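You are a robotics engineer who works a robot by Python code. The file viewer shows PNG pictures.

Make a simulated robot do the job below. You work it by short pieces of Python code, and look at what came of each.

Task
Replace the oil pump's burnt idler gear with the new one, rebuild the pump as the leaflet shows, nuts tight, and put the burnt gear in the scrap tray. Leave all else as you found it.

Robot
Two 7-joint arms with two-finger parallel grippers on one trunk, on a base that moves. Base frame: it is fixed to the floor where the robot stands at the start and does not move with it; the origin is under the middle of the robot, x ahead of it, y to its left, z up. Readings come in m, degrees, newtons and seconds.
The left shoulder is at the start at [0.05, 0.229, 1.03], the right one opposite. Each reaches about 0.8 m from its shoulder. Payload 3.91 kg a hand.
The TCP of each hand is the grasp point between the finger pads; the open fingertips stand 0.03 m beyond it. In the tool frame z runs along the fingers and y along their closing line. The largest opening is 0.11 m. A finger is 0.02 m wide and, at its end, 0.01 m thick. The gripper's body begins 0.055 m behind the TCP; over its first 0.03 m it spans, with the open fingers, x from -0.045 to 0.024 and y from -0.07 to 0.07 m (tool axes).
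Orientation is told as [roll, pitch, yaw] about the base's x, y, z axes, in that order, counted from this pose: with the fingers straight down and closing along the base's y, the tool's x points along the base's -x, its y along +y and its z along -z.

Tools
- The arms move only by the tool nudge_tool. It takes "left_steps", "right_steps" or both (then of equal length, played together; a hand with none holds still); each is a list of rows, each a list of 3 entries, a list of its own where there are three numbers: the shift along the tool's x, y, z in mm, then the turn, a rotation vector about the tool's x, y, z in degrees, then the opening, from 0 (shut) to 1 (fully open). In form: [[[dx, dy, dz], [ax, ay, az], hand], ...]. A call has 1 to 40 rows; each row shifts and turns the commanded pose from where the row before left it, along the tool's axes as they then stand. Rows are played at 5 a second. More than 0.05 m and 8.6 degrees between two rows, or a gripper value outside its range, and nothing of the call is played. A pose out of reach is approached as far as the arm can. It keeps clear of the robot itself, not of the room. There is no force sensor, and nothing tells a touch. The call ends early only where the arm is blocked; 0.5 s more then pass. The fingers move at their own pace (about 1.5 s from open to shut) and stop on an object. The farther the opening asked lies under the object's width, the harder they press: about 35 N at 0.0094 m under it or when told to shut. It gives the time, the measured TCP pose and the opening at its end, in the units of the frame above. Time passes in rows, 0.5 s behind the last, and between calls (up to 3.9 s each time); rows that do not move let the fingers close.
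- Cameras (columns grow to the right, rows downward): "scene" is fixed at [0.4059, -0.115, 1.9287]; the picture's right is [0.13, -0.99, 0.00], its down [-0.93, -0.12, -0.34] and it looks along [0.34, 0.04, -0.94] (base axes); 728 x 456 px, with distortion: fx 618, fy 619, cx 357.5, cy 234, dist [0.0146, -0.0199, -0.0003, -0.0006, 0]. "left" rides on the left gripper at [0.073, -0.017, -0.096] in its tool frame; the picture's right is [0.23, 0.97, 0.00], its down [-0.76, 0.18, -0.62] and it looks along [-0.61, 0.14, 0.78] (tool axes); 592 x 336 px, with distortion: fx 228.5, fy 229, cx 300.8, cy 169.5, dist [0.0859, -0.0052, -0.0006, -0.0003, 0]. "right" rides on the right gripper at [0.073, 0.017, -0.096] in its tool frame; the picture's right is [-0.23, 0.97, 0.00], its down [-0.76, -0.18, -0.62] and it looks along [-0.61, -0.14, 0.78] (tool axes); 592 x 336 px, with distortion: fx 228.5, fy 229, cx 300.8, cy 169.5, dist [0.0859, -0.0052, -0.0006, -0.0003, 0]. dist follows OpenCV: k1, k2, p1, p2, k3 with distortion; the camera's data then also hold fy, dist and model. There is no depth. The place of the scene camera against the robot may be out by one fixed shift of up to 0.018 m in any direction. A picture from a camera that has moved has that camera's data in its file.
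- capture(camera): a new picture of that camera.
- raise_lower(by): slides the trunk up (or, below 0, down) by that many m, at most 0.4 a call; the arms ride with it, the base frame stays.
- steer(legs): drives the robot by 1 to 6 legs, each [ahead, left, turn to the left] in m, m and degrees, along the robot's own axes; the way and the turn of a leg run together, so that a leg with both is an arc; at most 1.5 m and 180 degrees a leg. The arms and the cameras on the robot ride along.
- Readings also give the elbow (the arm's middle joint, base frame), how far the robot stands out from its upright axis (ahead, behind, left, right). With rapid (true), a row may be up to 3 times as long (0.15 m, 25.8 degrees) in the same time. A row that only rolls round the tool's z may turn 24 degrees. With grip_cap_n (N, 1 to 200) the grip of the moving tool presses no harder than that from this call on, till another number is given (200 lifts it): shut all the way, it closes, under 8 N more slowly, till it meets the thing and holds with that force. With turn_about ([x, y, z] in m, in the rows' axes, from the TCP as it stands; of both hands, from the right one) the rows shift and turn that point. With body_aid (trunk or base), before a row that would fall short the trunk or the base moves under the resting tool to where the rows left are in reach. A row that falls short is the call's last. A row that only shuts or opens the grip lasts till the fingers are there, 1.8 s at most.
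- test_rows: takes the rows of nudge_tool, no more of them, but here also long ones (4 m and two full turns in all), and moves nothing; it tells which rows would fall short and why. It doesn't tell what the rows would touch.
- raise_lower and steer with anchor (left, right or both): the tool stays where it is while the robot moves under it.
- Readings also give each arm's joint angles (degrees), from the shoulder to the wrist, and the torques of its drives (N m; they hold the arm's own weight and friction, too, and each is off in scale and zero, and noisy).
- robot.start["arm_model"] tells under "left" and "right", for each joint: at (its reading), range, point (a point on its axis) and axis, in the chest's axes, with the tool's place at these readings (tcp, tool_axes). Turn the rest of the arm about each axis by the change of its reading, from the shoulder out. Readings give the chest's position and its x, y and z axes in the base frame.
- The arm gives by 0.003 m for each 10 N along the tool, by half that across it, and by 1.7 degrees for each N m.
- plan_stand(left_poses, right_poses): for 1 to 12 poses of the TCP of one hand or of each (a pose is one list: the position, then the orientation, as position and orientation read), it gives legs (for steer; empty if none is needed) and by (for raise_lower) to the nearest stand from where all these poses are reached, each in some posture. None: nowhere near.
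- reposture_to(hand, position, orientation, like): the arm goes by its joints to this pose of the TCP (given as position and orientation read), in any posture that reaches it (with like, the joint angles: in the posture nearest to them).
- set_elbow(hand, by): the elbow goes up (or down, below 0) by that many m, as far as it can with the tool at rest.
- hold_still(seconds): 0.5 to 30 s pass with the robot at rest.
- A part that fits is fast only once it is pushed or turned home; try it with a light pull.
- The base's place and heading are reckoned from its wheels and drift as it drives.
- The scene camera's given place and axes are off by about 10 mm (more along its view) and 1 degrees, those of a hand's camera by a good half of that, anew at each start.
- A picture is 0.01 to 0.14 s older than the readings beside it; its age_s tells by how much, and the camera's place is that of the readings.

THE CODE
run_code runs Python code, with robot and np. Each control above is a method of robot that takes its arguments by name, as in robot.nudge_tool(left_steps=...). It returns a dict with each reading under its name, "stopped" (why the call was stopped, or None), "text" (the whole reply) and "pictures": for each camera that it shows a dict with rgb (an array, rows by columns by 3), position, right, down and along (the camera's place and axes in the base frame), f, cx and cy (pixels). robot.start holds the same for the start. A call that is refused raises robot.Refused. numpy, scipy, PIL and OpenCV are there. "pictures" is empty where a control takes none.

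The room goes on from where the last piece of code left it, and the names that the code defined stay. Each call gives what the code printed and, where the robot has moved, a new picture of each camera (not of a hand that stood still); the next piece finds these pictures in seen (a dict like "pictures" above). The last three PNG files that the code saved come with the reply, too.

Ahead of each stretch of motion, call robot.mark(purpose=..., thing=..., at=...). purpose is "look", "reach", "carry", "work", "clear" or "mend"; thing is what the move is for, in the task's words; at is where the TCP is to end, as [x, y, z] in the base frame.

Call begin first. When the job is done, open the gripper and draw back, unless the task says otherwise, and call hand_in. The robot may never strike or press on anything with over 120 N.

Request:
begin()

```text
The code runs in /workdir/runs/start0.
time_s: 0.0
left_position: [0.3506, 0.224, 1.1481]
left_orientation: [0.0, 0.0, 0.1]
left_gripper_width: 0.1098
left_joint angles: [-13.5, 141.9, 46.4, 97.9, 143.7, -99.5, 41.3]
left_joint torques: [7.37, 3.87, 3.81, -4.09, 0.03, 0.09, -0.01]
left_elbow: [0.1217, 0.4097, 1.274]
right_position: [0.4133, -0.0531, 1.142]
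right_orientation: [0.0, 0.0, 0.0]
right_gripper_width: 0.11
right_joint angles: [122.5, 16.4, -78.8, 76.5, -61.8, 115.2, -110.3]
right_joint torques: [13.89, 0.89, 5.14, -3.46, 0.08, -0.01, 0.07]
right_elbow: [0.3035, -0.2987, 1.194]
trunk travel left (down, up): [-0.25, 0.253]
robot x, y, heading: [0.0007, 0.0003, -0.0]
stands out: [0.458, 0.295, 0.484, 0.365]
chest position: [0.0003, -0.0, 1.0298]
chest axes: [[1.0, 0.0, 0.0], [0.0, 1.0, 0.0], [0.0, 0.0, 1.0]]
at 0 s; pictures: scene, right, left
```

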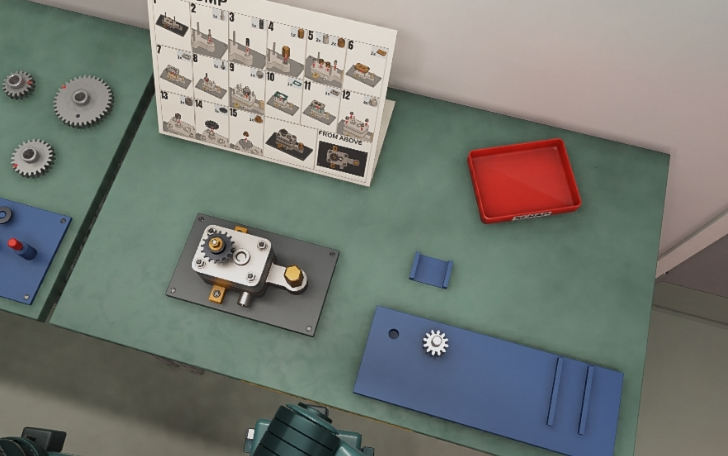

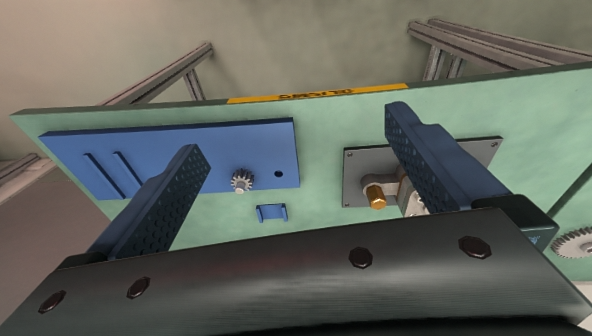

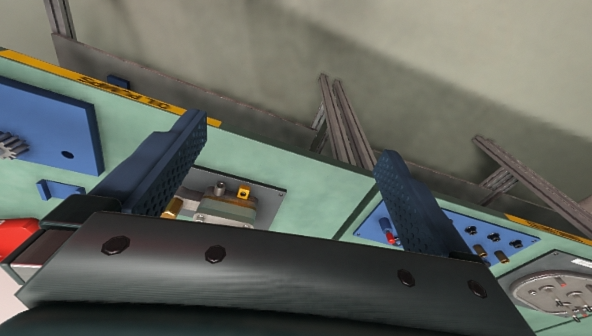

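```python
import numpy as np, cv2, os
from PIL import Image
S=robot.start
print(S.keys())
print(S['text'])
for k,v in S['pictures'].items():
    print(k,{a:b for a,b in v.items() if a!='rgb'}, v['rgb'].shape)
def crop(img,x0,y0,x1,y1,s,name):
    im=Image.fromarray(np.asarray(img).astype(np.uint8)[y0:y1,x0:x1]).resize((int((x1-x0)*s),int((y1-y0)*s)),Image.LANCZOS)
    im.save(name)
sc=S['pictures']['scene']['rgb']
crop(sc,140,0,410,195,5,'a.png')
crop(sc,155,200,350,345,7,'b.png')
crop(sc,340,230,640,456,4,'c.png')
print(S['arm_model'])
print(os.listdir('.'))
```

```text
dict_keys(['stopped', 'text', 'time_s', 'left_position', 'left_orientation', 'left_gripper_width', 'left_joint angles', 'left_joint torques', 'left_elbow', 'right_position', 'right_orientation', 'right_gripper_width', 'right_joint angles', 'right_joint torques', 'right_elbow', 'trunk travel left (down, up)', 'robot x, y, heading', 'stands out', 'chest position', 'chest axes', 'pictures', 'arm_model'])
time_s: 0.0
left_position: [0.3506, 0.224, 1.1481]
left_orientation: [0.0, 0.0, 0.1]
left_gripper_width: 0.1098
left_joint angles: [-13.5, 141.9, 46.4, 97.9, 143.7, -99.5, 41.3]
left_joint torques: [7.37, 3.87, 3.81, -4.09, 0.03, 0.09, -0.01]
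left_elbow: [0.1217, 0.4097, 1.274]
right_position: [0.4133, -0.0531, 1.142]
right_orientation: [0.0, 0.0, 0.0]
right_gripper_width: 0.11
right_joint angles: [122.5, 16.4, -78.8, 76.5, -61.8, 115.2, -110.3]
right_joint torques: [13.89, 0.89, 5.14, -3.46, 0.08, -0.01, 0.07]
right_elbow: [0.3035, -0.2987, 1.194]
trunk travel left (down, up): [-0.25, 0.253]
robot x, y, heading: [0.0007, 0.0003, -0.0]
stands out: [0.458, 0.295, 0.484, 0.365]
chest position: [0.0003, -0.0, 1.0298]
chest axes: [[1.0, 0.0, 0.0], [0.0, 1.0, 0.0], [0.0, 0.0, 1.0]]
scene {'position': array([ 0.4059, -0.115 ,  1.9287]), 'right': array([ 0.1254, -0.9921,  0.    ]), 'down': array([-0.9331, -0.1179, -0.3398]), 'along': array([ 0.3371,  0.0426, -0.9405]), 'f': 618.0, 'cx': 357.5, 'cy': 234.0, 'fy': 619.0, 'dist': array([ 0.0146, -0.0199, -0.0003, -0.0006,  0.    ]), 'model': 'radial', 'age_s': 0.069} (456, 728, 3)
right {'position': array([ 0.3394, -0.0353,  1.2384]), 'right': array([ 0.2265,  0.974 , -0.0015]), 'down': array([ 0.7619, -0.1762,  0.6232]), 'along': array([ 0.6067, -0.1424, -0.7821]), 'f': 228.5, 'cx': 300.8, 'cy': 169.5, 'fy': 229.0, 'dist': array([ 0.0859, -0.0052, -0.0006, -0.0003,  0.    ]), 'model': 'radial', 'age_s': 0.037} (336, 592, 3)
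left {'position': array([0.278 , 0.2064, 1.2439]), 'right': array([-2.286e-01,  9.735e-01, -7.000e-04]), 'down': array([0.76  , 0.1789, 0.6248]), 'along': array([ 0.6085,  0.1423, -0.7808]), 'f': 228.5, 'cx': 300.8, 'cy': 169.5, 'fy': 229.0, 'dist': array([ 0.0859, -0.0052, -0.0006, -0.0003,  0.    ]), 'model': 'radial', 'age_s': 0.018} (336, 592, 3)
{'left': {'at': [-13.49, 141.9, 46.4, 97.9, 143.75, -99.51, 41.26], 'range': [[-66.0, 170.0], [-23.0, 147.0], [-147.0, 147.0], [2.0, 144.0], [-164.0, 164.0], [-115.0, 115.0], [-172.0, 172.0]], 'point': [[0.05, 0.1646, 0.0], [0.05, 0.229, 0.0], [0.0671, 0.2864, 0.0712], [0.1224, 0.4089, 0.2427], [0.1994, 0.3572, 0.2745], [0.3509, 0.2248, 0.3084], [0.3509, 0.2247, 0.2534]], 'axis': [[0.0, -1.0, 0.0], [0.9724, 0.0, -0.2333], [-0.1836, -0.617, -0.7652], [0.6049, 0.5427, -0.5827], [-0.7422, 0.6493, -0.1659], [-0.6583, -0.7527, -0.0005], [-0.0008, 0.0001, 1.0]], 'slides': [False, False, False, False, False, False, False], 'tcp': [0.351, 0.2247, 0.1184], 'tool_axes': [[-1.0, -0.0015, -0.0008], [-0.0015, 1.0, -0.0001], [0.0008, -0.0001, -1.0]]}, 'right': {'at': [122.47, 16.44, -78.75, 76.49, -61.81, 115.16, -110.35], 'range': [[-66.0, 170.0], [-23.0, 147.0], [-147.0, 147.0], [2.0, 144.0], [-164.0, 164.0], [-115.0, 115.0], [-172.0, 172.0]], 'point': [[0.05, -0.1646, 0.0], [0.05, -0.229, 0.0], [0.1253, -0.2553, 0.0479], [0.3034, -0.2979, 0.1659], [0.3488, -0.2263, 0.2152], [0.413, -0.0532, 0.302], [0.413, -0.0532, 0.247]], 'axis': [[0.0, -1.0, 0.0], [0.5368, 0.0, -0.8437], [0.8092, -0.2829, 0.5149], [-0.5731, -0.1871, 0.7978], [0.3148, 0.8486, 0.4251], [-0.9376, 0.3477, 0.0001], [-0.0002, 0.0, -1.0]], 'slides': [False, False, False, False, False, False, False], 'tcp': [0.413, -0.0532, 0.112], 'tool_axes': [[-1.0, 0.0, 0.0002], [0.0, 1.0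, 0.0], [-0.0002, 0.0, -1.0]]}}
['now.json', '.link', '.new', 'a.png', '.mark', 'c.png', '.shown', 'printed.txt', 'pics', 'b.png']
at 0 s; pictures: a.png, b.png, c.png
```

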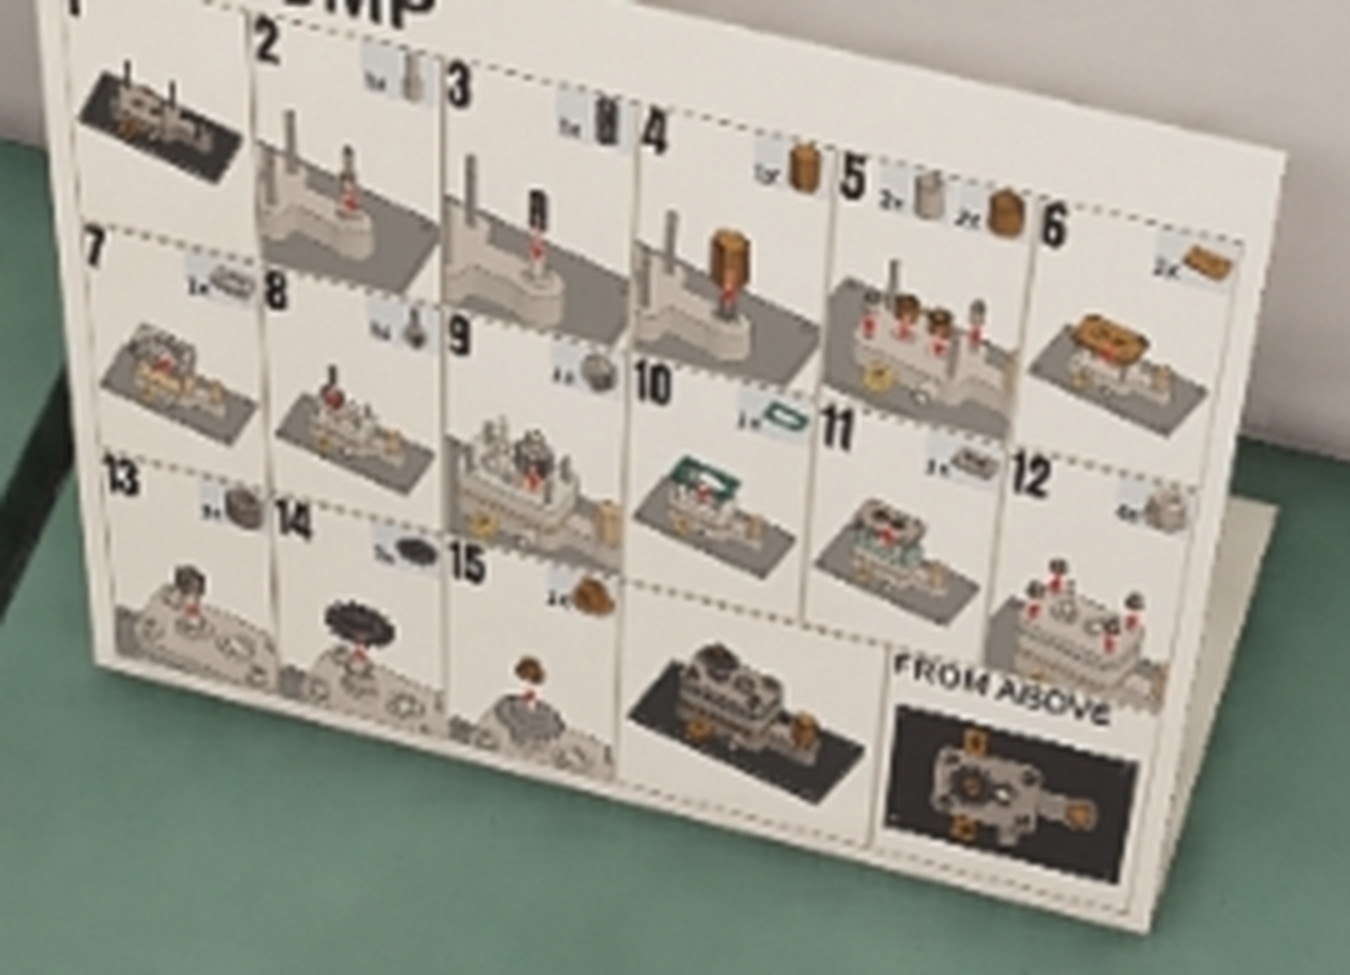

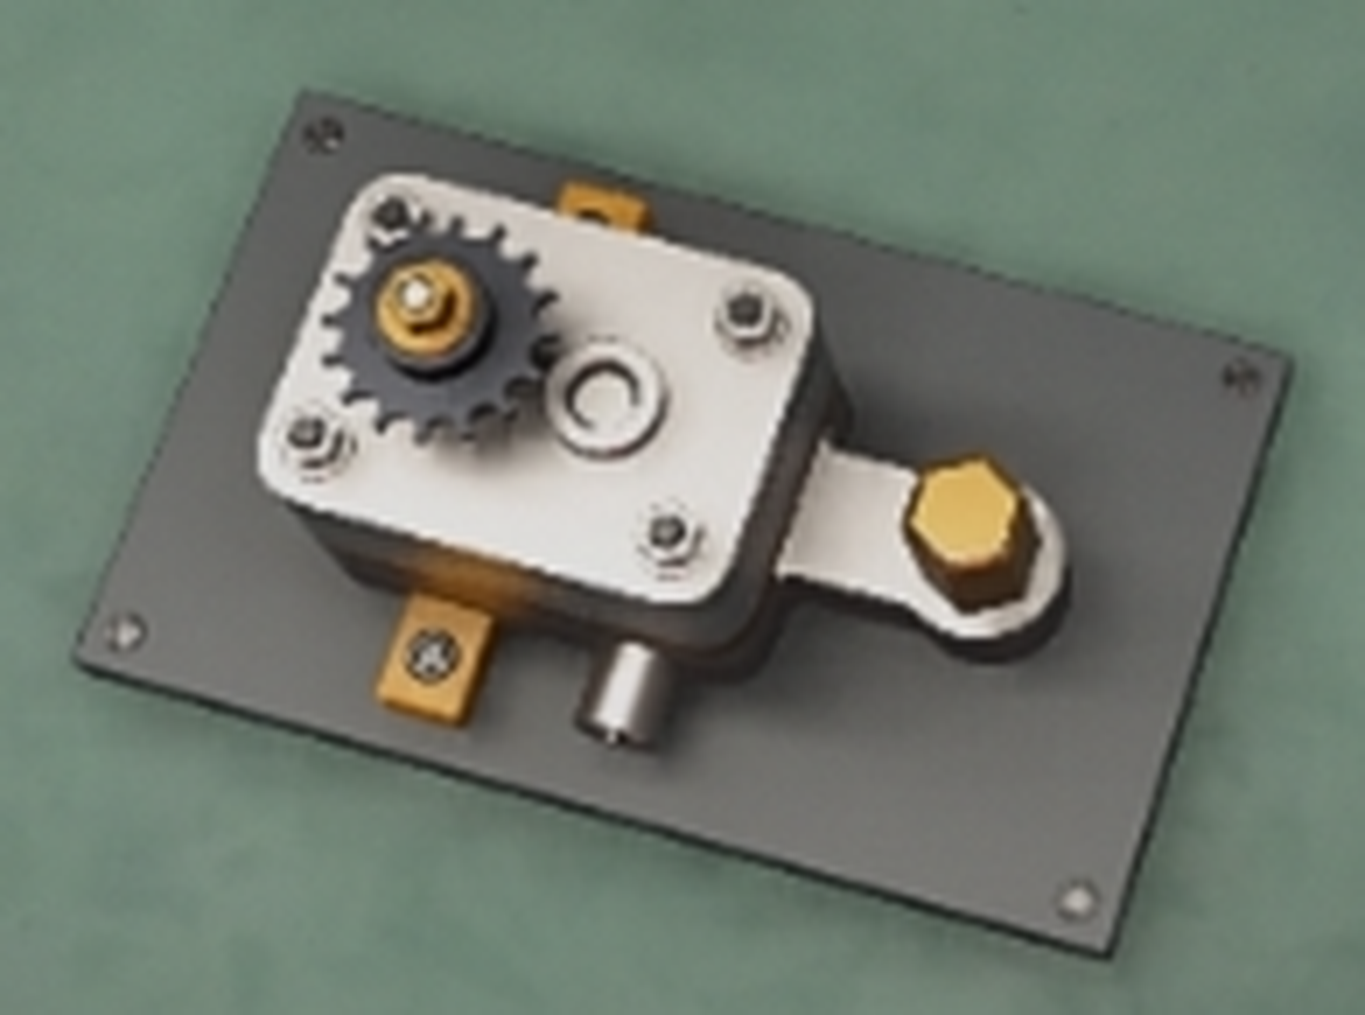

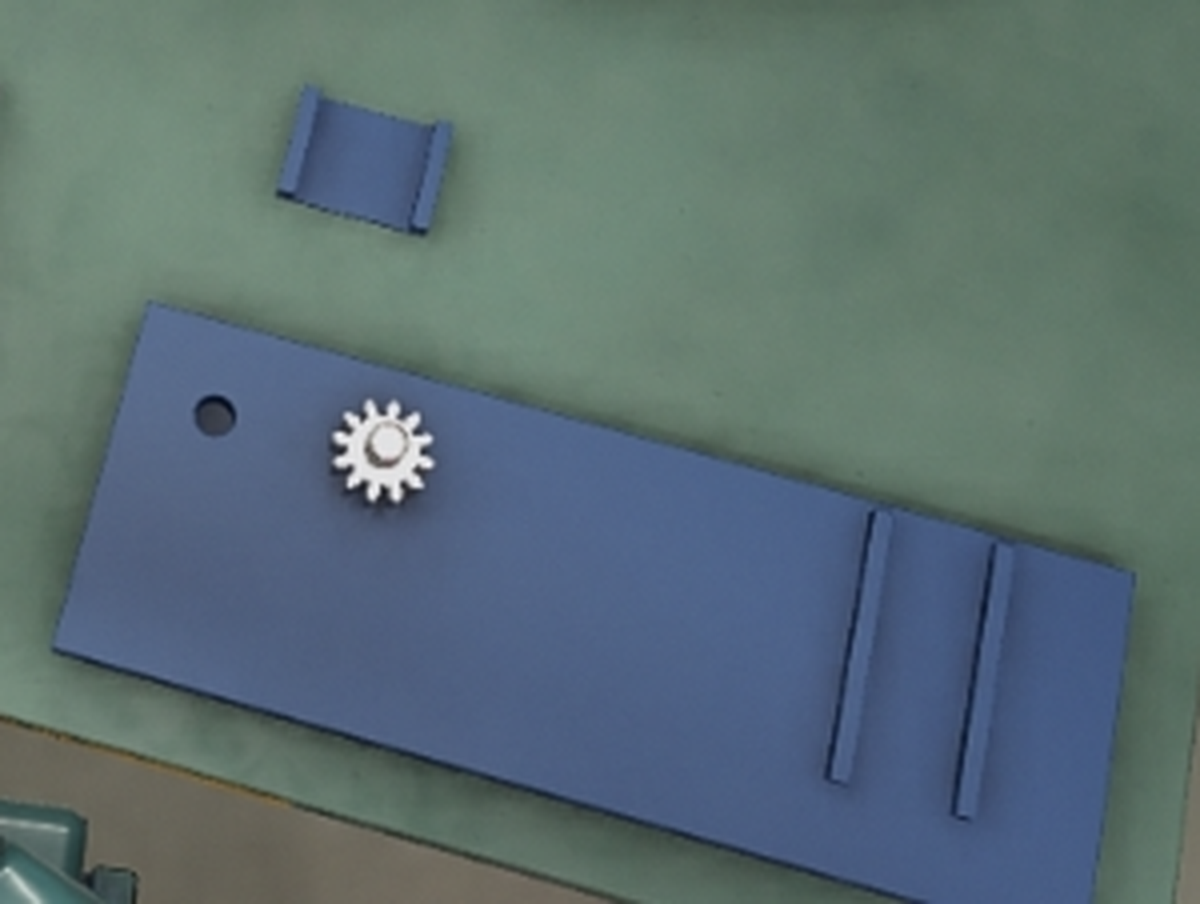

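```python
from scipy.spatial.transform import Rotation as Rot
from scipy.optimize import least_squares
np.set_printoptions(precision=4,suppress=True,linewidth=160)
def K_of(c): return np.array([[c['f'],0,c['cx']],[0,c.get('fy',c['f']),c['cy']],[0,0,1.]])
def Rc_of(c): 
    M=np.array([c['right'],c['down'],c['along']]).T
    U,_,Vt=np.linalg.svd(M); return U@Vt
def ray(c,uv):
    uv=np.asarray(uv,float).reshape(-1,1,2)
    n=cv2.undistortPointsIter(uv,K_of(c),np.asarray(c['dist'],float),None,None,(cv2.TERM_CRITERIA_COUNT|cv2.TERM_CRITERIA_EPS,50,1e-9)).reshape(-1,2)
    d=np.c_[n,np.ones(len(n))]@Rc_of(c).T
    return d/np.linalg.norm(d,axis=1,keepdims=True)
def proj(c,P):
    P=np.asarray(P,float).reshape(-1,3)
    q=(P-c['position'])@Rc_of(c)
    x=q[:,0]/q[:,2]; y=q[:,1]/q[:,2]
    k1,k2,p1,p2,k3=c['dist']; r2=x*x+y*y
    f=1+k1*r2+k2*r2**2+k3*r2**3
    xd=x*f+2*p1*x*y+p2*(r2+2*x*x); yd=y*f+p1*(r2+2*y*y)+2*p2*x*y
    return np.c_[c['f']*xd+c['cx'],c.get('fy',c['f'])*yd+c['cy']]
def onz(c,uv,z):
    d=ray(c,uv); t=(z-c['position'][2])/d[:,2]
    return (c['position']+d*t[:,None]).squeeze()
def tri(obs):
    A=np.zeros((3,3)); b=np.zeros(3)
    for c,uv in obs:
        d=ray(c,uv)[0]; M=np.eye(3)-np.outer(d,d); A+=M; b+=M@c['position']
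    P=np.linalg.solve(A,b)
    return P,[ (proj(c,P)[0]-uv).round(1) for c,uv in obs]
def zoom(c,x0,y0,x1,y1,s,name,pts=None,grid=10,gamma=1.0,lines=None):
    img=c['rgb'] if isinstance(c,dict) else c
    img=np.asarray(img).astype(np.uint8)
    H,W=img.shape[:2]
    x0=int(max(0,x0));y0=int(max(0,y0));x1=int(min(W,x1));y1=int(min(H,y1))
    a=img[y0:y1,x0:x1]
    if gamma!=1: a=(255*(a/255.)**gamma).astype(np.uint8)
    a=cv2.resize(a,None,fx=s,fy=s,interpolation=cv2.INTER_CUBIC)
    a=np.ascontiguousarray(a)
    T=lambda p:(int(round((p[0]-x0+.5)*s-.5)),int(round((p[1]-y0+.5)*s-.5)))
    if grid:
        for x in range((x0//grid+1)*grid,x1,grid):
            X=T((x,0))[0]; cv2.line(a,(X,0),(X,8),(255,255,0),1); cv2.putText(a,str(x),(X-12,20),0,.38,(255,255,0),1)
        for y in range((y0//grid+1)*grid,y1,grid):
            Y=T((0,y))[1]; cv2.line(a,(0,Y),(8,Y),(255,255,0),1); cv2.putText(a,str(y),(10,Y+4),0,.38,(255,255,0),1)
    if pts is not None:
        for p in np.asarray(pts).reshape(-1,2):
            cv2.drawMarker(a,T(p),(255,0,0),cv2.MARKER_CROSS,9,1)
    if lines is not None:
        for L in lines:
            cv2.polylines(a,[np.array([T(p) for p in L],np.int32)],False,(255,0,255),1,cv2.LINE_AA)
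    Image.fromarray(a).save(name)
P0=S['pictures']
zoom(P0['right'],200,100,520,240,4,'a.png',grid=20)
zoom(P0['left'],0,100,320,260,4,'b.png',grid=20)
zoom(P0['scene'],155,200,350,345,7,'c.png')
```

```text
at 0 s; pictures: a.png, b.png, c.png
```

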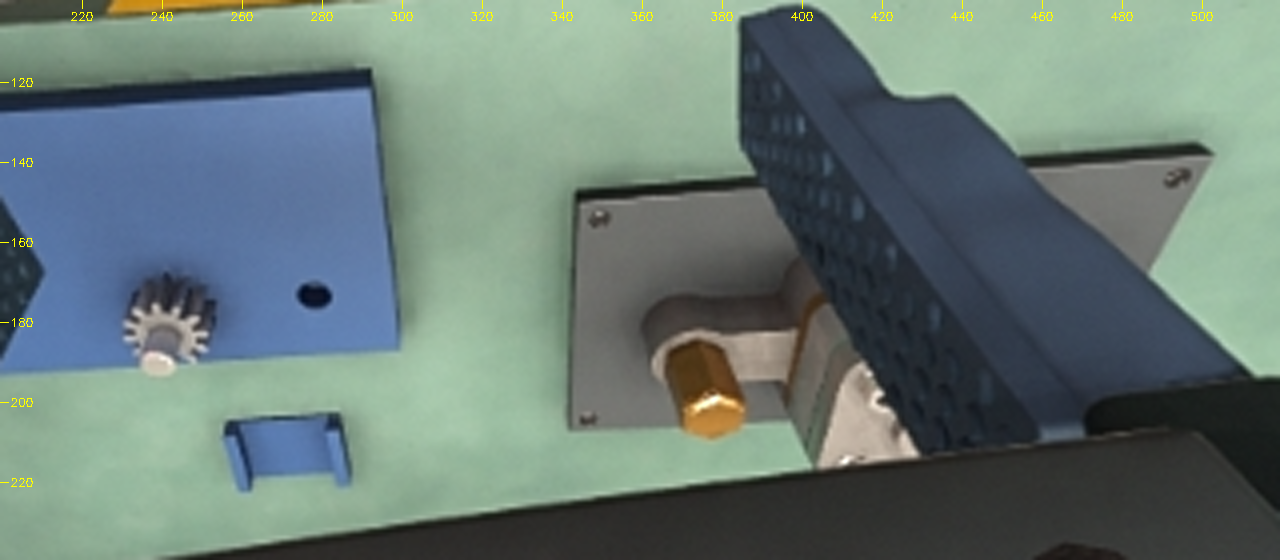

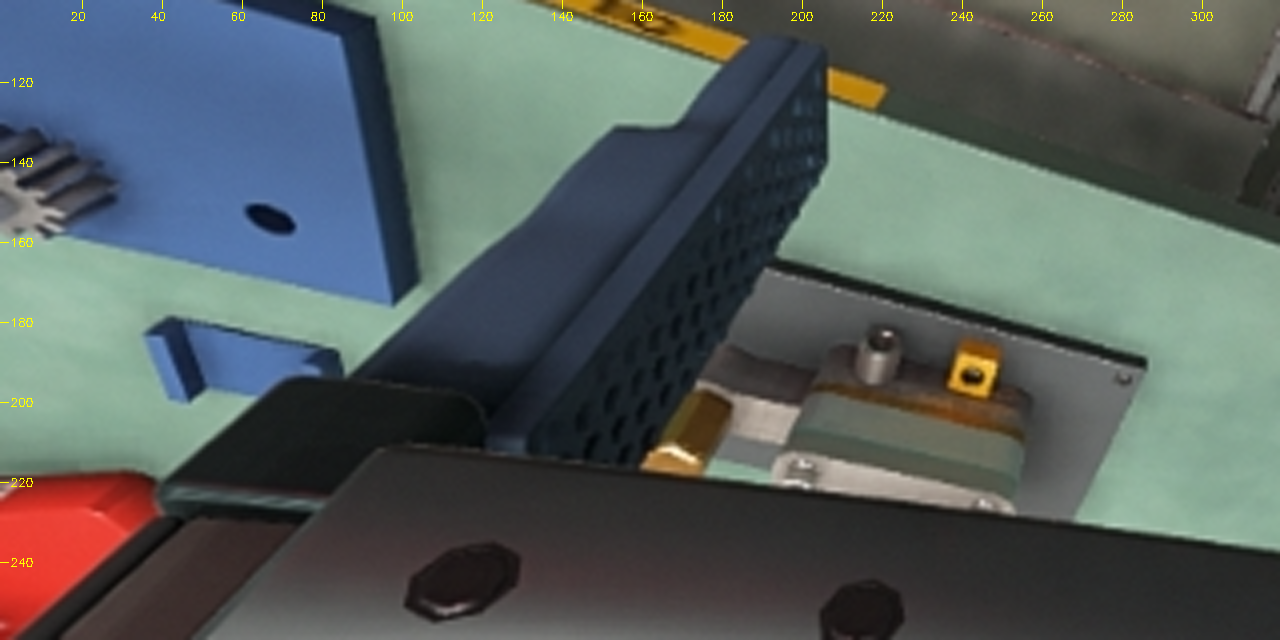

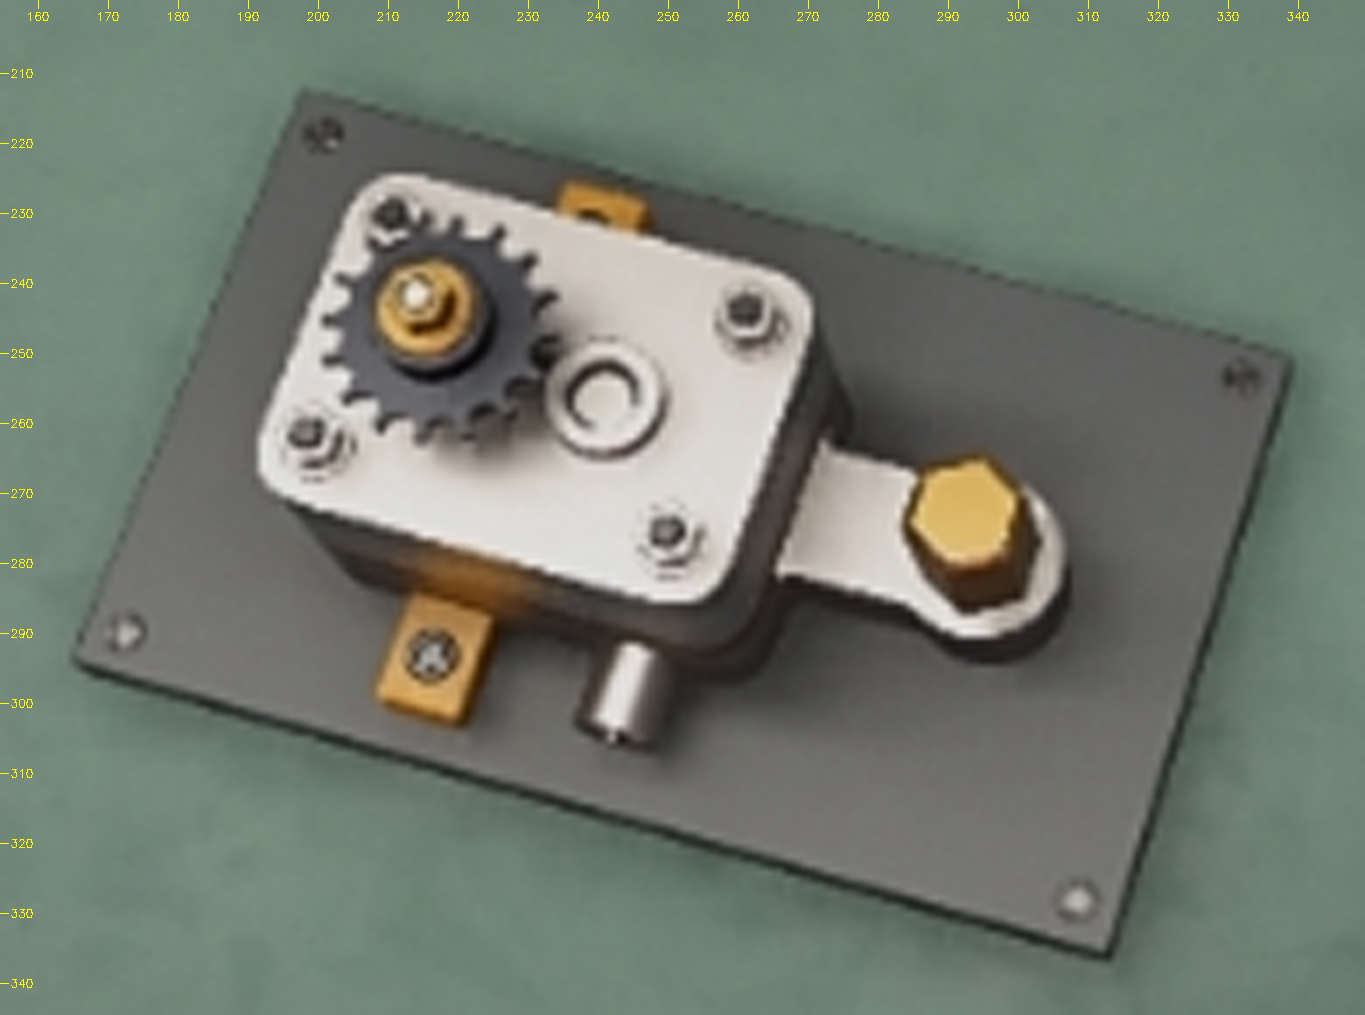

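```python
sc=P0['scene'];rc=P0['right'];lc=P0['left']
pairs={
'screwNR':[(sc,(308.5,328.3)),(rc,(349.3,153.9))],
'screwFR':[(sc,(332,253.5)),(rc,(346.5,204.2))],
'screwNL':[(sc,(172.7,290)),(rc,(493.6,143.8)),(lc,(280.4,194.1))],
'hole':[(sc,(393.4,333.5)),(rc,(278.1,173.2)),(lc,(67.1,154.1))],
'boardFL':[(sc,(377,305)),(rc,(299.3,186.7)),(lc,(97.7,175.6))],
'boardNL':[(sc,(353,392)),(rc,(292.3,121)),(lc,(85,108.3))],
'geartop':[(sc,(436.4,340)),(rc,(238.8,190.3))],
'capTop':[(sc,(292.3,272.7)),(rc,(377.8,204.3))],
'nutNR':[(sc,(249.8,275.6)),(lc,(200,217))],
'lugscrew':[(sc,(216.3,293.2)),(lc,(242.5,193.3))],
}
for k,o in pairs.items():
    print(k,*tri(o))
    if len(o)==3: print('   hands',*tri(o[1:]))
```

```text
screwNR [ 0.6017 -0.0041  0.8794] [array([-1. , -0.2]), array([-0.9,  0.1])]
screwFR [ 0.7403 -0.0245  0.8781] [array([-1.3, -0.3]), array([-1.,  0.])]
screwNL [0.6393 0.2424 0.879 ] [array([-1.5, -0.5]), array([-0.2,  0.3]), array([-0.8, -0.8])]
   hands [0.6414 0.2445 0.8774] [array([0.3, 0.5]), array([ 0. , -0.5])]
hole [ 0.615  -0.1469  0.8829] [array([-1.9, -3.1]), array([0. , 0.3]), array([-3.3, -3.2])]
   hands [ 0.622  -0.1482  0.8777] [array([0.6, 1.4]), array([-0.2, -1.7])]
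boardFL [ 0.6602 -0.1136  0.8826] [array([-1.9, -2.7]), array([0.1, 0.1]), array([-2.7, -2.3])]
   hands [ 0.6684 -0.1148  0.8768] [array([0.4, 1. ]), array([-0. , -1.2])]
boardNL [ 0.5112 -0.0909  0.8821] [array([-2. , -3.6]), array([-0.1,  0.6]), array([-3.8, -4.5])]
   hands [ 0.5155 -0.0901  0.8793] [array([1., 2.]), array([-0.8, -2.5])]
geartop [ 0.6012 -0.2175  0.9275] [array([-1.1, -1. ]), array([-1.3, -0.4])]
capTop [0.677  0.0293 0.9465] [array([-0.9, -0.1]), array([-0.8,  0.1])]
nutNR [0.663  0.0968 0.9513] [array([-0.7, -0.5]), array([-0.6, -0.5])]
lugscrew [0.6407 0.162  0.8933] [array([-1.4, -0.9]), array([-1. , -0.9])]
at 0 s; pictures: none, as the robot has not moved
```

```python
zt=0.872
for k,uv,z in [('edgeL',(50,322),zt),('edgeR',(500,437),zt),('leafL',(160,135),zt),('leafR',(370,186),zt),('U',(431,270),zt+.01),('rail1a',(560,358),.895),('rail1b',(549,425),.895),('rail2a',(590,366),.895),('rail2b',(581,434),.895),('trayNL',(484,222),.9),('trayNR',(581,207),.9),('trayFR',(565,139),.9),('trayFL',(467,152),.9),('sprnut',(214,242),.99),('nFL',(210.6,230.3),.955),('nFR',(261,244),.955),('nNL',(198.3,261.7),.955),('nNR',(249.8,275.6),.955),('idler',(241,256.5),.95),('benchFR',(670,154),zt),('benchFL',(150,60),zt)]:
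    p=onz(sc,uv,z); a=np.radians(-8.7)
    print(k,p,'uv',np.round([p[0]*np.cos(a)+p[1]*np.sin(a),-p[0]*np.sin(a)+p[1]*np.cos(a)],3))
AM=S['arm_model']
def fk(hand,q,full=False):
    m=AM[hand]; R=np.eye(3); t=np.zeros(3); pts=[]
    for i in range(7):
        a=np.array(m['axis'][i]);a/=np.linalg.norm(a); p=np.array(m['point'][i])
        pts.append(R@p+t)
        Ri=Rot.from_rotvec(a*np.radians(q[i]-m['at'][i])).as_matrix()
        t=R@(p-Ri@p)+t; R=R@Ri
    T=np.array(m['tool_axes']).T
    out=(R@np.array(m['tcp'])+t,R@T)
    return out+(pts,) if full else out
R0=np.diag([-1.,1,-1])
def Rof(o): return Rot.from_euler('xyz',o,degrees=True).as_matrix()@R0
def oof(R): return Rot.from_matrix(R@R0.T).as_euler('xyz',degrees=True)
print(robot.plan_stand(right_poses=[[0.70,0.17,0.99,0,0,-9],[0.74,0.19,0.96,0,0,-9],[0.6,-0.22,0.92,0,0,-9],[0.53,-0.46,0.92,0,0,-9],[0.85,-0.38,0.95,0,0,-9]],left_poses=[[0.70,0.17,0.99,0,0,-9]])['text'])
```

```text
edgeL [0.5583 0.4385 0.872 ] uv [0.486 0.518]
edgeR [ 0.4665 -0.3406  0.872 ] uv [ 0.513 -0.266]
leafL [0.9377 0.3354 0.872 ] uv [0.876 0.473]
leafR [ 0.8821 -0.0784  0.872 ] uv [0.884 0.056]
U [ 0.7305 -0.2047  0.882 ] uv [ 0.753 -0.092]
rail1a [ 0.6021 -0.4284  0.895 ] uv [ 0.66  -0.332]
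rail1b [ 0.4933 -0.4125  0.895 ] uv [ 0.55  -0.333]
rail2a [ 0.5952 -0.4776  0.895 ] uv [ 0.661 -0.382]
rail2b [ 0.486  -0.4632  0.895 ] uv [ 0.55  -0.384]
trayNL [ 0.8254 -0.2892  0.9   ] uv [ 0.86  -0.161]
trayNR [ 0.876  -0.4603  0.9   ] uv [ 0.936 -0.322]
trayFR [ 1.0105 -0.43    0.9   ] uv [ 1.064 -0.272]
trayFL [ 0.9605 -0.25    0.9   ] uv [ 0.987 -0.102]
sprnut [0.6999 0.1544 0.99  ] uv [0.669 0.259]
nFL [0.7305 0.1743 0.955 ] uv [0.696 0.283]
nFR [0.7172 0.0862 0.955 ] uv [0.696 0.194]
nNL [0.674  0.1831 0.955 ] uv [0.639 0.283]
nNR [0.6612 0.0947 0.955 ] uv [0.639 0.194]
idler [0.6931 0.1163 0.95  ] uv [0.668 0.22 ]
benchFR [ 1.0195 -0.6371  0.872 ] uv [ 1.104 -0.476]
benchFL [1.1018 0.3948 0.872 ] uv [1.029 0.557]
legs: [[0.3, 0.075, 0.0], [0.0, 0.0, 15.0]]
by: 0.2
at 0 s; pictures: scene
```

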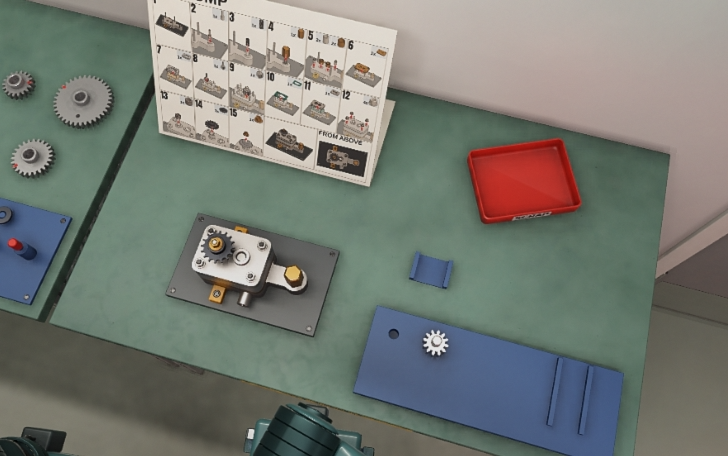

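```python
print('feet',onz(lc,[(324,76),(337,83),(476,138)],0),onz(rc,[(410,24),(430,21),(208,46)],0))
print('panel',onz(lc,[(55,35),(310,130)],0))
def ik(hand,p,R,q0,w=0.002):
    m=AM[hand]; lo=np.array(m['range'])[:,0]+1; hi=np.array(m['range'])[:,1]-1
    def f(q):
        pp,RR=fk(hand,q)
        return np.r_[(pp-p)*1000,Rot.from_matrix(RR@R.T).as_rotvec()*300,w*(q-q0)]
    r=least_squares(f,np.clip(q0,lo+.1,hi-.1),bounds=(lo,hi))
    return r.x,np.linalg.norm(r.fun[:6])
def tochest(st,p,R):
    Rz=Rot.from_euler('z',st[2],degrees=True).as_matrix()
    return Rz.T@(np.array(p)-[st[0],st[1],st[3]]),Rz.T@R
tg={'spr':[0.70,0.155,0.985],'nFL':[0.73,0.175,0.96],'nNR':[0.66,0.095,0.96],'gear':[0.6,-0.217,0.93],'U':[0.73,-0.205,0.91],'rail':[0.545,-0.445,0.92],'tray':[0.87,-0.32,0.93]}
for st in [(0.28,0.15,-7,1.03),(0.28,0.15,-7,1.15),(0.28,0.15,-7,1.25)]:
    print(st)
    for k,p in tg.items():
        pc,Rc=tochest(st,p,Rof([0,0,-8]))
        q,e=ik('right',pc,Rc,np.array(S['right_joint angles']))
        print('  ',k,q.round(0),round(e,2),fk('right',q,True)[2][3])
    pc,Rc=tochest(st,tg['spr'],Rof([0,0,-8]))
    q,e=ik('left',pc,Rc,np.array(S['left_joint angles'])); print('  L',q.round(0),e)
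zoom(lc,0,0,592,336,2.4,'a.png',grid=40,gamma=.7)
zoom(rc,0,0,592,336,2.4,'b.png',grid=40,gamma=.7)
```

```text
feet [[0.6153 0.4086 0.    ]
 [0.6336 0.486  0.    ]
 [0.7695 1.4063 0.    ]] [[ 0.6045  0.4009  0.    ]
 [ 0.6158  0.4831  0.    ]
 [ 0.4757 -0.5195  0.    ]]
panel [[ 0.7546 -0.8047  0.    ]
 [ 0.9341  0.4173  0.    ]]
(0.28, 0.15, -7, 1.03)
   spr [ 109.    4.  -87.   82.  -72.   97. -100.] 0.0 [ 0.343  -0.2325  0.1032]
   nFL [ 107.   -1.  -89.   73.  -74.   95. -104.] 0.0 [ 0.3467 -0.2032  0.0883]
   nNR [107.  18. -87. 101. -72.  95. -94.] 0.0 [ 0.338  -0.3038  0.0892]
   gear [ 107.   75.  -91.  120.  -78.  101. -133.] 0.0 [ 0.1448 -0.5235  0.0282]
   U [ 101.   54.  -93.   93.  -83.   96. -140.] 0.0 [ 0.2444 -0.4682  0.0381]
   rail [ 105.   94.  -89.   99.  -90.  106. -171.] 27.22 [ 0.0463 -0.5396 -0.0007]
   tray [  99.   34.  -91.   40.  -90.   96. -171.] 33.19 [ 0.3146 -0.3862  0.0418]
  L [-65. 146.  86. 107. 113. -89.  72.] 44.4488036223638
(0.28, 0.15, -7, 1.15)
   spr [ 98.   5. -94.  89. -82.  87. -96.] 0.0 [ 0.3579 -0.2384  0.04  ]
   nFL [  95.   -0.  -97.   78.  -84.   85. -102.] 0.0 [ 0.3588 -0.2077  0.0254]
   nNR [ 95.  18. -95. 106. -87.  85. -92.] 0.0 [ 0.35   -0.3061  0.0235]
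   gear [  96.   77. -102.  123.  -93.   84. -133.] 0.0 [ 0.1411 -0.5259  0.0048]
   U [  91.   54. -100.   93.  -90.   80. -140.] 0.0 [ 0.2477 -0.4686 -0.0001]
   rail [  48.   97.  -60.  101.  -90.   78. -171.] 24.84 [ 0.0415 -0.5388  0.021 ]
   tray [  88.   34.  -93.   40.  -90.   84. -171.] 28.54 [ 0.3167 -0.3879 -0.0105]
  L [-65. 146.  68. 114. 106. -70.  73.] 51.87666664697795
(0.28, 0.15, -7, 1.25)
   spr [  88.    4. -101.   87.  -92.   79.  -96.] 0.0 [ 0.3601 -0.2334 -0.0164]
   nFL [  85.   -2. -103.   74.  -91.   77. -102.] 0.0 [ 0.3578 -0.2    -0.0303]
   nNR [  84.   17. -102.  103.  -99.   78.  -92.] 0.0 [ 0.3505 -0.2998 -0.0344]
   gear [  85.   72. -111.  117. -103.   69. -131.] 0.0 [ 0.1618 -0.5183 -0.0162]
   U [  81.   50. -105.   87.  -95.   68. -141.] 0.0 [ 0.26   -0.4549 -0.0369]
   rail [ -21.   96.  -11.   95.  -90.   58. -171.] 20.6 [ 0.0778 -0.5379  0.0175]
   tray [  79.   32.  -95.   37.  -90.   73. -171.] 36.48 [ 0.317  -0.3781 -0.0544]
  L [-65. 146.  53. 118.  99. -54.  74.] 83.39361378346695
at 0 s; pictures: a.png, b.png
```

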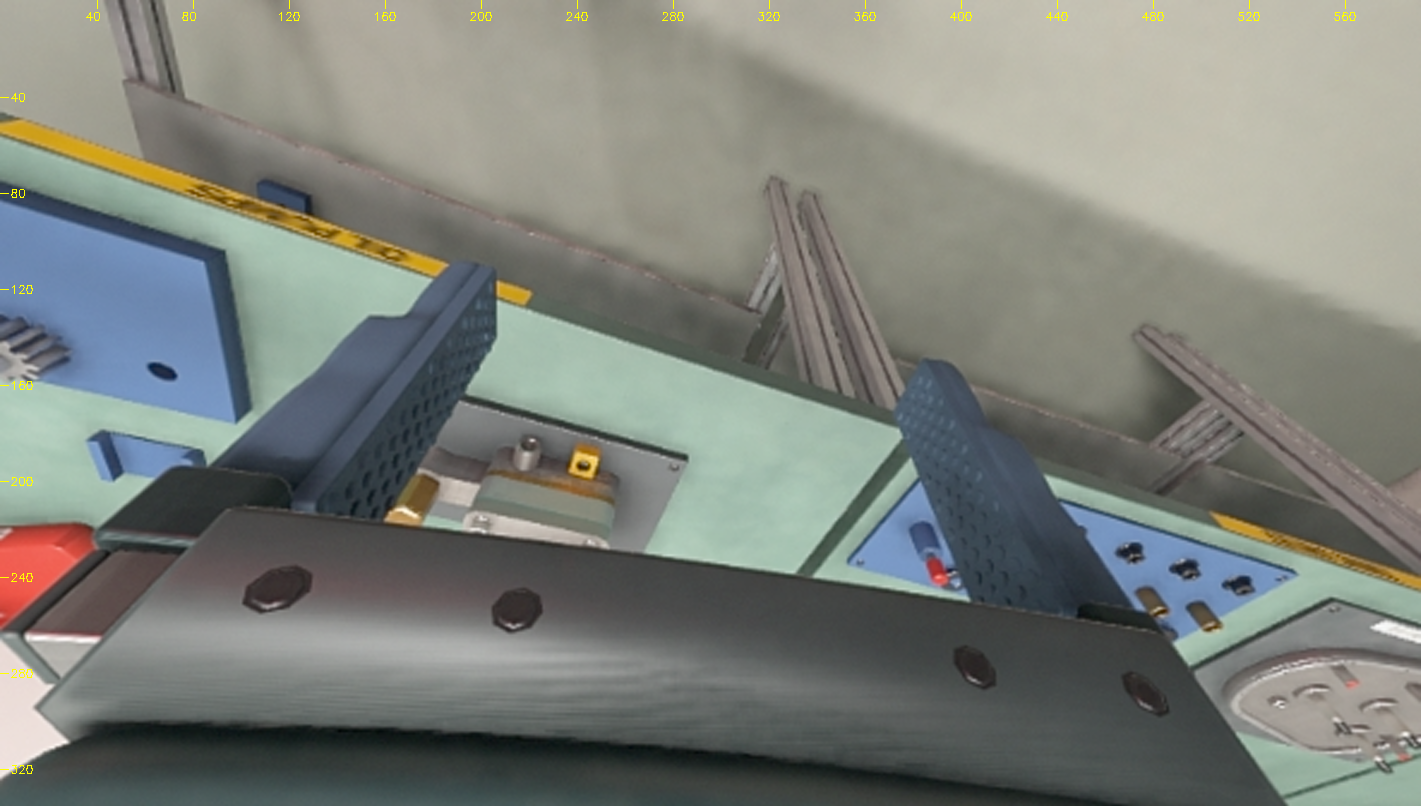

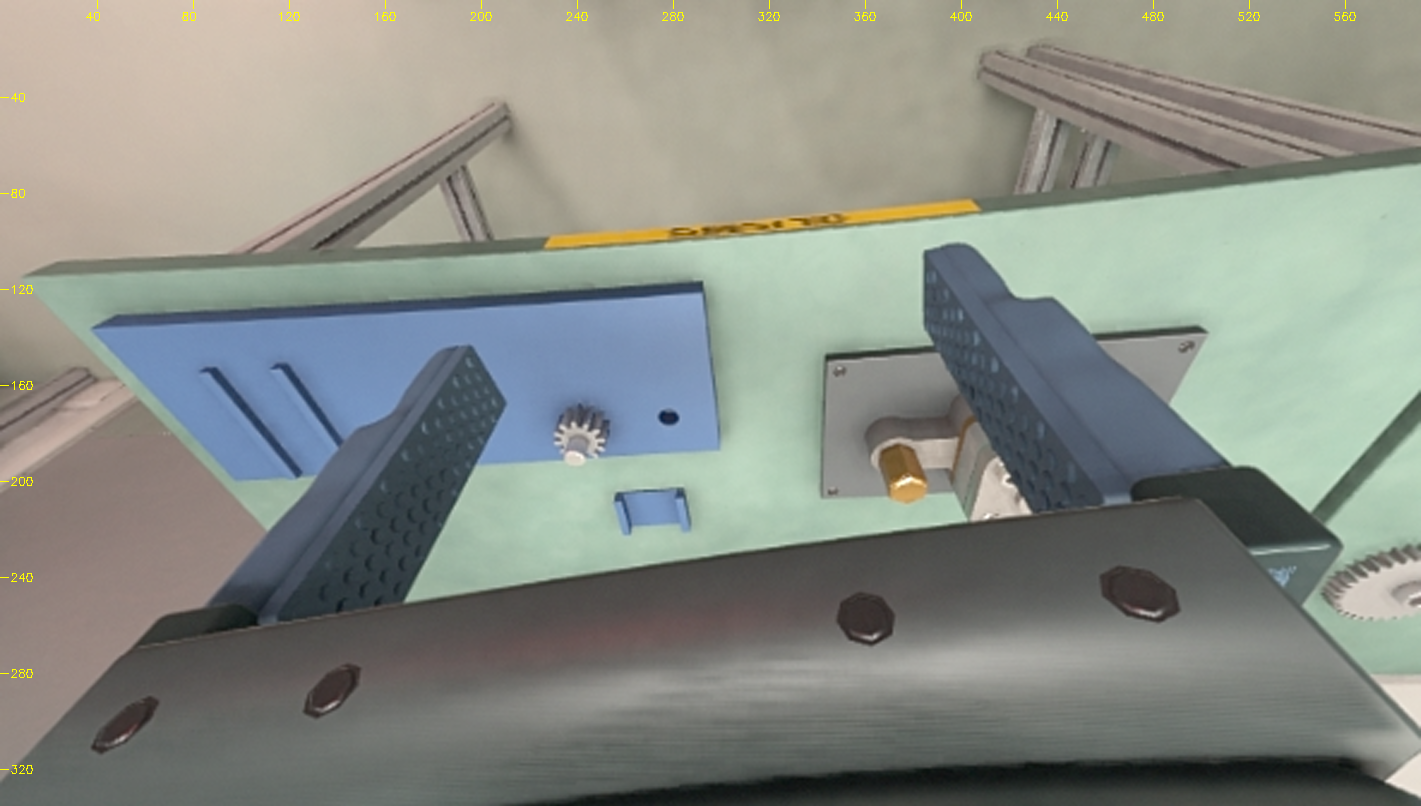

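```python
robot.mark(purpose="reach",thing="oil pump",at=[0.68,0.02,1.26])
r=robot.raise_lower(by=0.12)
print(r['stopped'])
r=robot.steer(legs=[[0.27,0.13,-7]])
print(r['text'])
LAST=r
```

```text
None
time_s: 4.3
left_position: [0.6522, 0.2929, 1.2688]
left_orientation: [-0.1, 0.0, -7.0]
left_gripper_width: 0.1098
left_joint angles: [-13.4, 142.0, 46.3, 97.9, 143.8, -99.5, 41.2]
left_joint torques: [7.09, 3.5, 3.87, -4.01, 0.06, 0.08, -0.03]
left_elbow: [0.4483, 0.5036, 1.3936]
right_position: [0.6782, 0.0092, 1.2614]
right_orientation: [0.0, 0.0, -7.0]
right_gripper_width: 0.11
right_joint angles: [122.5, 16.5, -78.9, 76.5, -61.8, 115.1, -110.4]
right_joint torques: [13.68, 1.34, 4.94, -3.36, 0.1, 0.04, 0.06]
right_elbow: [0.5373, -0.2211, 1.3155]
trunk travel left (down, up): [-0.37, 0.133]
robot x, y, heading: [0.2759, 0.1138, -7.1]
stands out: [0.458, 0.295, 0.484, 0.365]
chest position: [0.2754, 0.1139, 1.1505]
chest axes: [[0.9923, -0.1242, -0.0004], [0.1242, 0.9923, -0.0002], [0.0004, 0.0002, 1.0]]
at 4 s; pictures: scene, right, left
```

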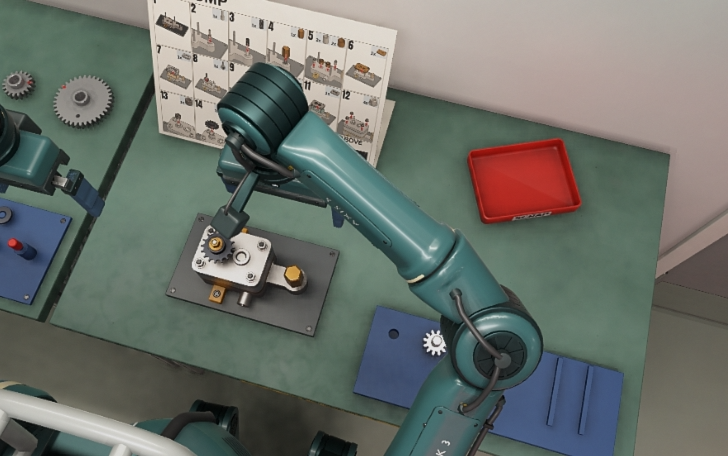

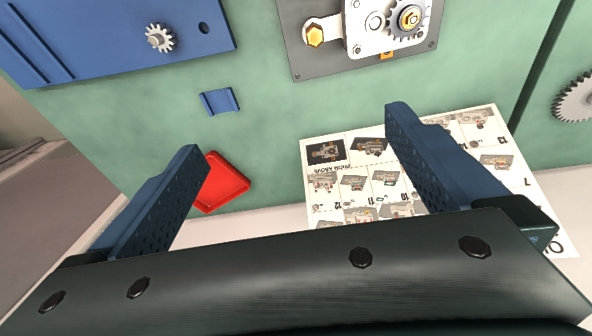

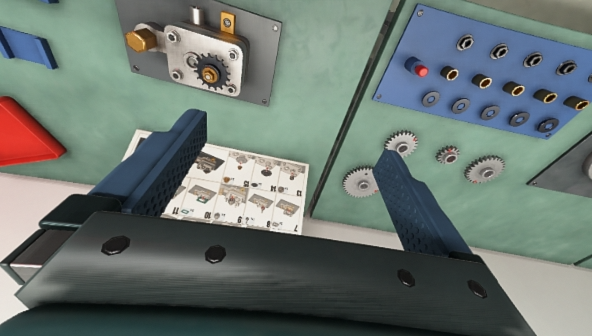

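```python
VIEWS=[]   # every hand picture with its readings
def meas(h,r=None):
    r=r or LAST
    return np.array(r[h+'_position'],float),Rof(r[h+'_orientation'])
CMD={h:list(meas(h))+[1.0] for h in ('left','right')}
def keep(r,tag):
    for k,c in r['pictures'].items():
        c=dict(c); c['cam']=k; c['tag']=tag
        if k!='scene':
            c['tp'],c['tR']=meas(k,r); c['w']=r[k+'_gripper_width']; c['q']=r[k+'_joint angles']
        VIEWS.append(c)
def view(tag,cam='right'):
    return [v for v in VIEWS if v['tag']==tag and v['cam']==cam][-1]
keep(S,'start')
print(LAST['pictures'].keys(), seen.keys(), seen['right'].keys())
r=dict(LAST); r['pictures']=seen; keep(r,'stand')
def Ryaw(y): return Rof([0,0,y])
def rows_from(poses,start):
    p,R=start[0].copy(),start[1].copy(); rows=[]
    for (pn,Rn,g) in poses:
        d=R.T@(pn-p)*1000; a=np.degrees(Rot.from_matrix(R.T@Rn).as_rotvec())
        a[np.abs(a)<1e-6]=0
        rows.append([[float(x) for x in d],[float(x) for x in a],float(np.clip(g,0,1))]); p,R=pn,Rn
    return rows
def ease(n):
    if n<=2: return np.arange(1,n+1)/n
    v=np.ones(n); v[0]=v[-1]=0.5
    if n>=6: v[0]=v[-1]=0.33; v[1]=v[-2]=0.7
    return np.cumsum(v)/v.sum()
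def seg(a,b,vmax=0.035,wmax=8.0,n=None,rv=None):
    """poses from a to b (p,R,g); rv = explicit rotation vector in a's tool axes (deg)"""
    if rv is None: rv=np.degrees(Rot.from_matrix(a[1].T@b[1]).as_rotvec())
    rv=np.asarray(rv,float); D=np.linalg.norm(b[0]-a[0]); A=np.linalg.norm(rv)
    if n is None:
        n=1
        while True:
            s=np.diff(np.r_[0,ease(n)]).max()
            if s*D<=vmax and s*A<=wmax: break
            n+=1
    return [(a[0]+(b[0]-a[0])*s,a[1]@Rot.from_rotvec(np.radians(rv*s)).as_matrix(),a[2]+(b[2]-a[2])*s) for s in ease(n)]
def short(r,hs=('right',)):
    for h in hs:
        p,R=meas(h,r)
        print(h,'t',r['time_s'],'pos',p,'ori',r[h+'_orientation'],'w',r[h+'_gripper_width'],'| meas-cmd mm',((p-CMD[h][0])*1000).round(1),'deg',np.degrees(Rot.from_matrix(R@CMD[h][1].T).as_rotvec()).round(1),'\n   q',r[h+'_joint angles'],'tau',r[h+'_joint torques'],'stopped',r['stopped'])
LOG=[]
def play(right=None,left=None,tag=None,quiet=False,**kw):
    global LAST
    n=max(len(right or []),len(left or [])); a={}
    P={}
    for h,ps in (('right',right),('left',left)):
        if ps:
            ps=list(ps)+[ps[-1]]*(n-len(ps)); P[h]=ps
            a[h+'_steps']=rows_from(ps,CMD[h])
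    r=robot.nudge_tool(**a,**kw); LAST=r
    for h in P: CMD[h]=[P[h][-1][0].copy(),P[h][-1][1].copy(),P[h][-1][2]]
    LOG.append((tag,{h:(CMD[h][0].copy(),CMD[h][1].copy(),CMD[h][2]) for h in P},{k:v for k,v in r.items() if k!='pictures'}))
    if tag: keep(r,tag)
    if not quiet or r['stopped']: short(r,tuple(P))
    return r
def test(right=None,left=None):
    a={}
    for h,ps in (('right',right),('left',left)):
        if ps: a[h+'_steps']=rows_from(ps,CMD[h])
    print(robot.test_rows(**a)['text'])
# left side place
az=np.radians(105); tilt=np.radians(48)
o=np.array([np.cos(az),np.sin(az),0]); zt_=-o*np.sin(tilt)+np.array([0,0,-np.cos(tilt)]); xt_=o*np.cos(tilt)+np.array([0,0,-np.sin(tilt)])
RL=np.array([xt_,np.cross(zt_,xt_),zt_]).T
pL=np.array([0.695,0.135,0])+o*0.205+[0,0,1.01]
print(pL,oof(RL))
Lp=seg(CMD['left'],(pL,RL,1.0)); print(len(Lp))
test(left=Lp)
Rp=seg(CMD['right'],(np.array([0.69,0.11,1.09]),Ryaw(-98),0.6)); print(len(Rp))
test(right=Rp)
```

```text
dict_keys([]) dict_keys(['scene', 'right', 'left']) dict_keys(['position', 'right', 'down', 'along', 'f', 'cx', 'cy', 'fy', 'dist', 'model', 'age_s', 'rgb'])
[0.6419 0.333  1.01  ] [  0. -48. -75.]
13
every row is in reach
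14
every row is in reach
at 4 s; pictures: scene
```

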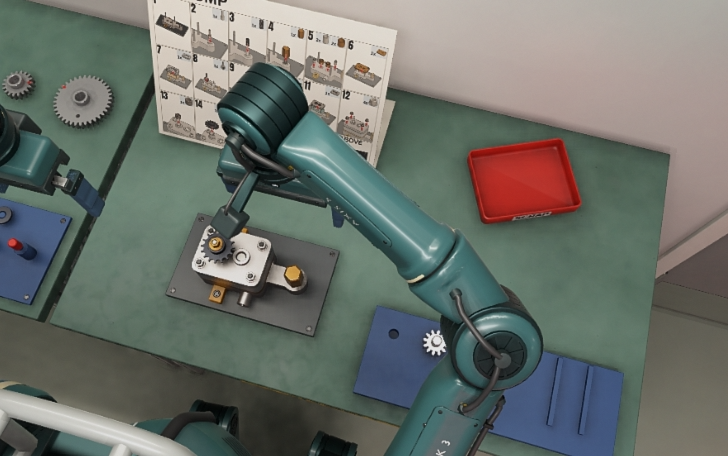

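```python
robot.mark(purpose="reach",thing="sprocket nut",at=[0.69,0.11,1.09])
Lp=seg(CMD['left'],(pL,RL,1.0),n=14)
r=play(right=Rp,left=Lp,tag='in1')
print(r['pictures'].keys())
zoom(view('in1'),150,0,450,220,4.5,'a.png')
zoom(view('in1','left'),200,80,400,220,6,'b.png')
```

```text
right t 7.6 pos [0.6925 0.1124 1.0907] ori [0.0, -0.1, -98.4] w 0.0658 | meas-cmd mm [2.5 2.4 0.7] deg [-0.1  0.  -0.4] 
   q [125.6, 3.2, -109.7, 85.5, -52.5, 78.7, -16.8] tau [13.54, 3.27, 4.94, -5.15, 0.03, -0.04, 0.06] stopped None
left t 7.6 pos [0.6416 0.3329 1.0113] ori [0.3, -48.0, -75.1] w 0.1098 | meas-cmd mm [-0.3 -0.1  1.3] deg [ 0.1 -0.2  0.1] 
   q [-25.0, 69.5, 32.4, 131.9, 108.7, -67.9, -38.9] tau [4.0, 8.51, 5.34, 1.8, 0.35, 0.61, 0.07] stopped None
dict_keys([])
Traceback (most recent call last):
  File "code8", line 6, in <module>
    zoom(view('in1'),150,0,450,220,4.5,'a.png')
         ~~~~^^^^^^^
  File "code7", line 14, in view
    return [v for v in VIEWS if v['tag']==tag and v['cam']==cam][-1]
           ~~~~~~~~~~~~~~~~~~~~~~~~~~~~~~~~~~~~~~~~~~~~~~~~~~~~~^^^^
IndexError: list index out of range
at 8 s; pictures: scene, right, left
```

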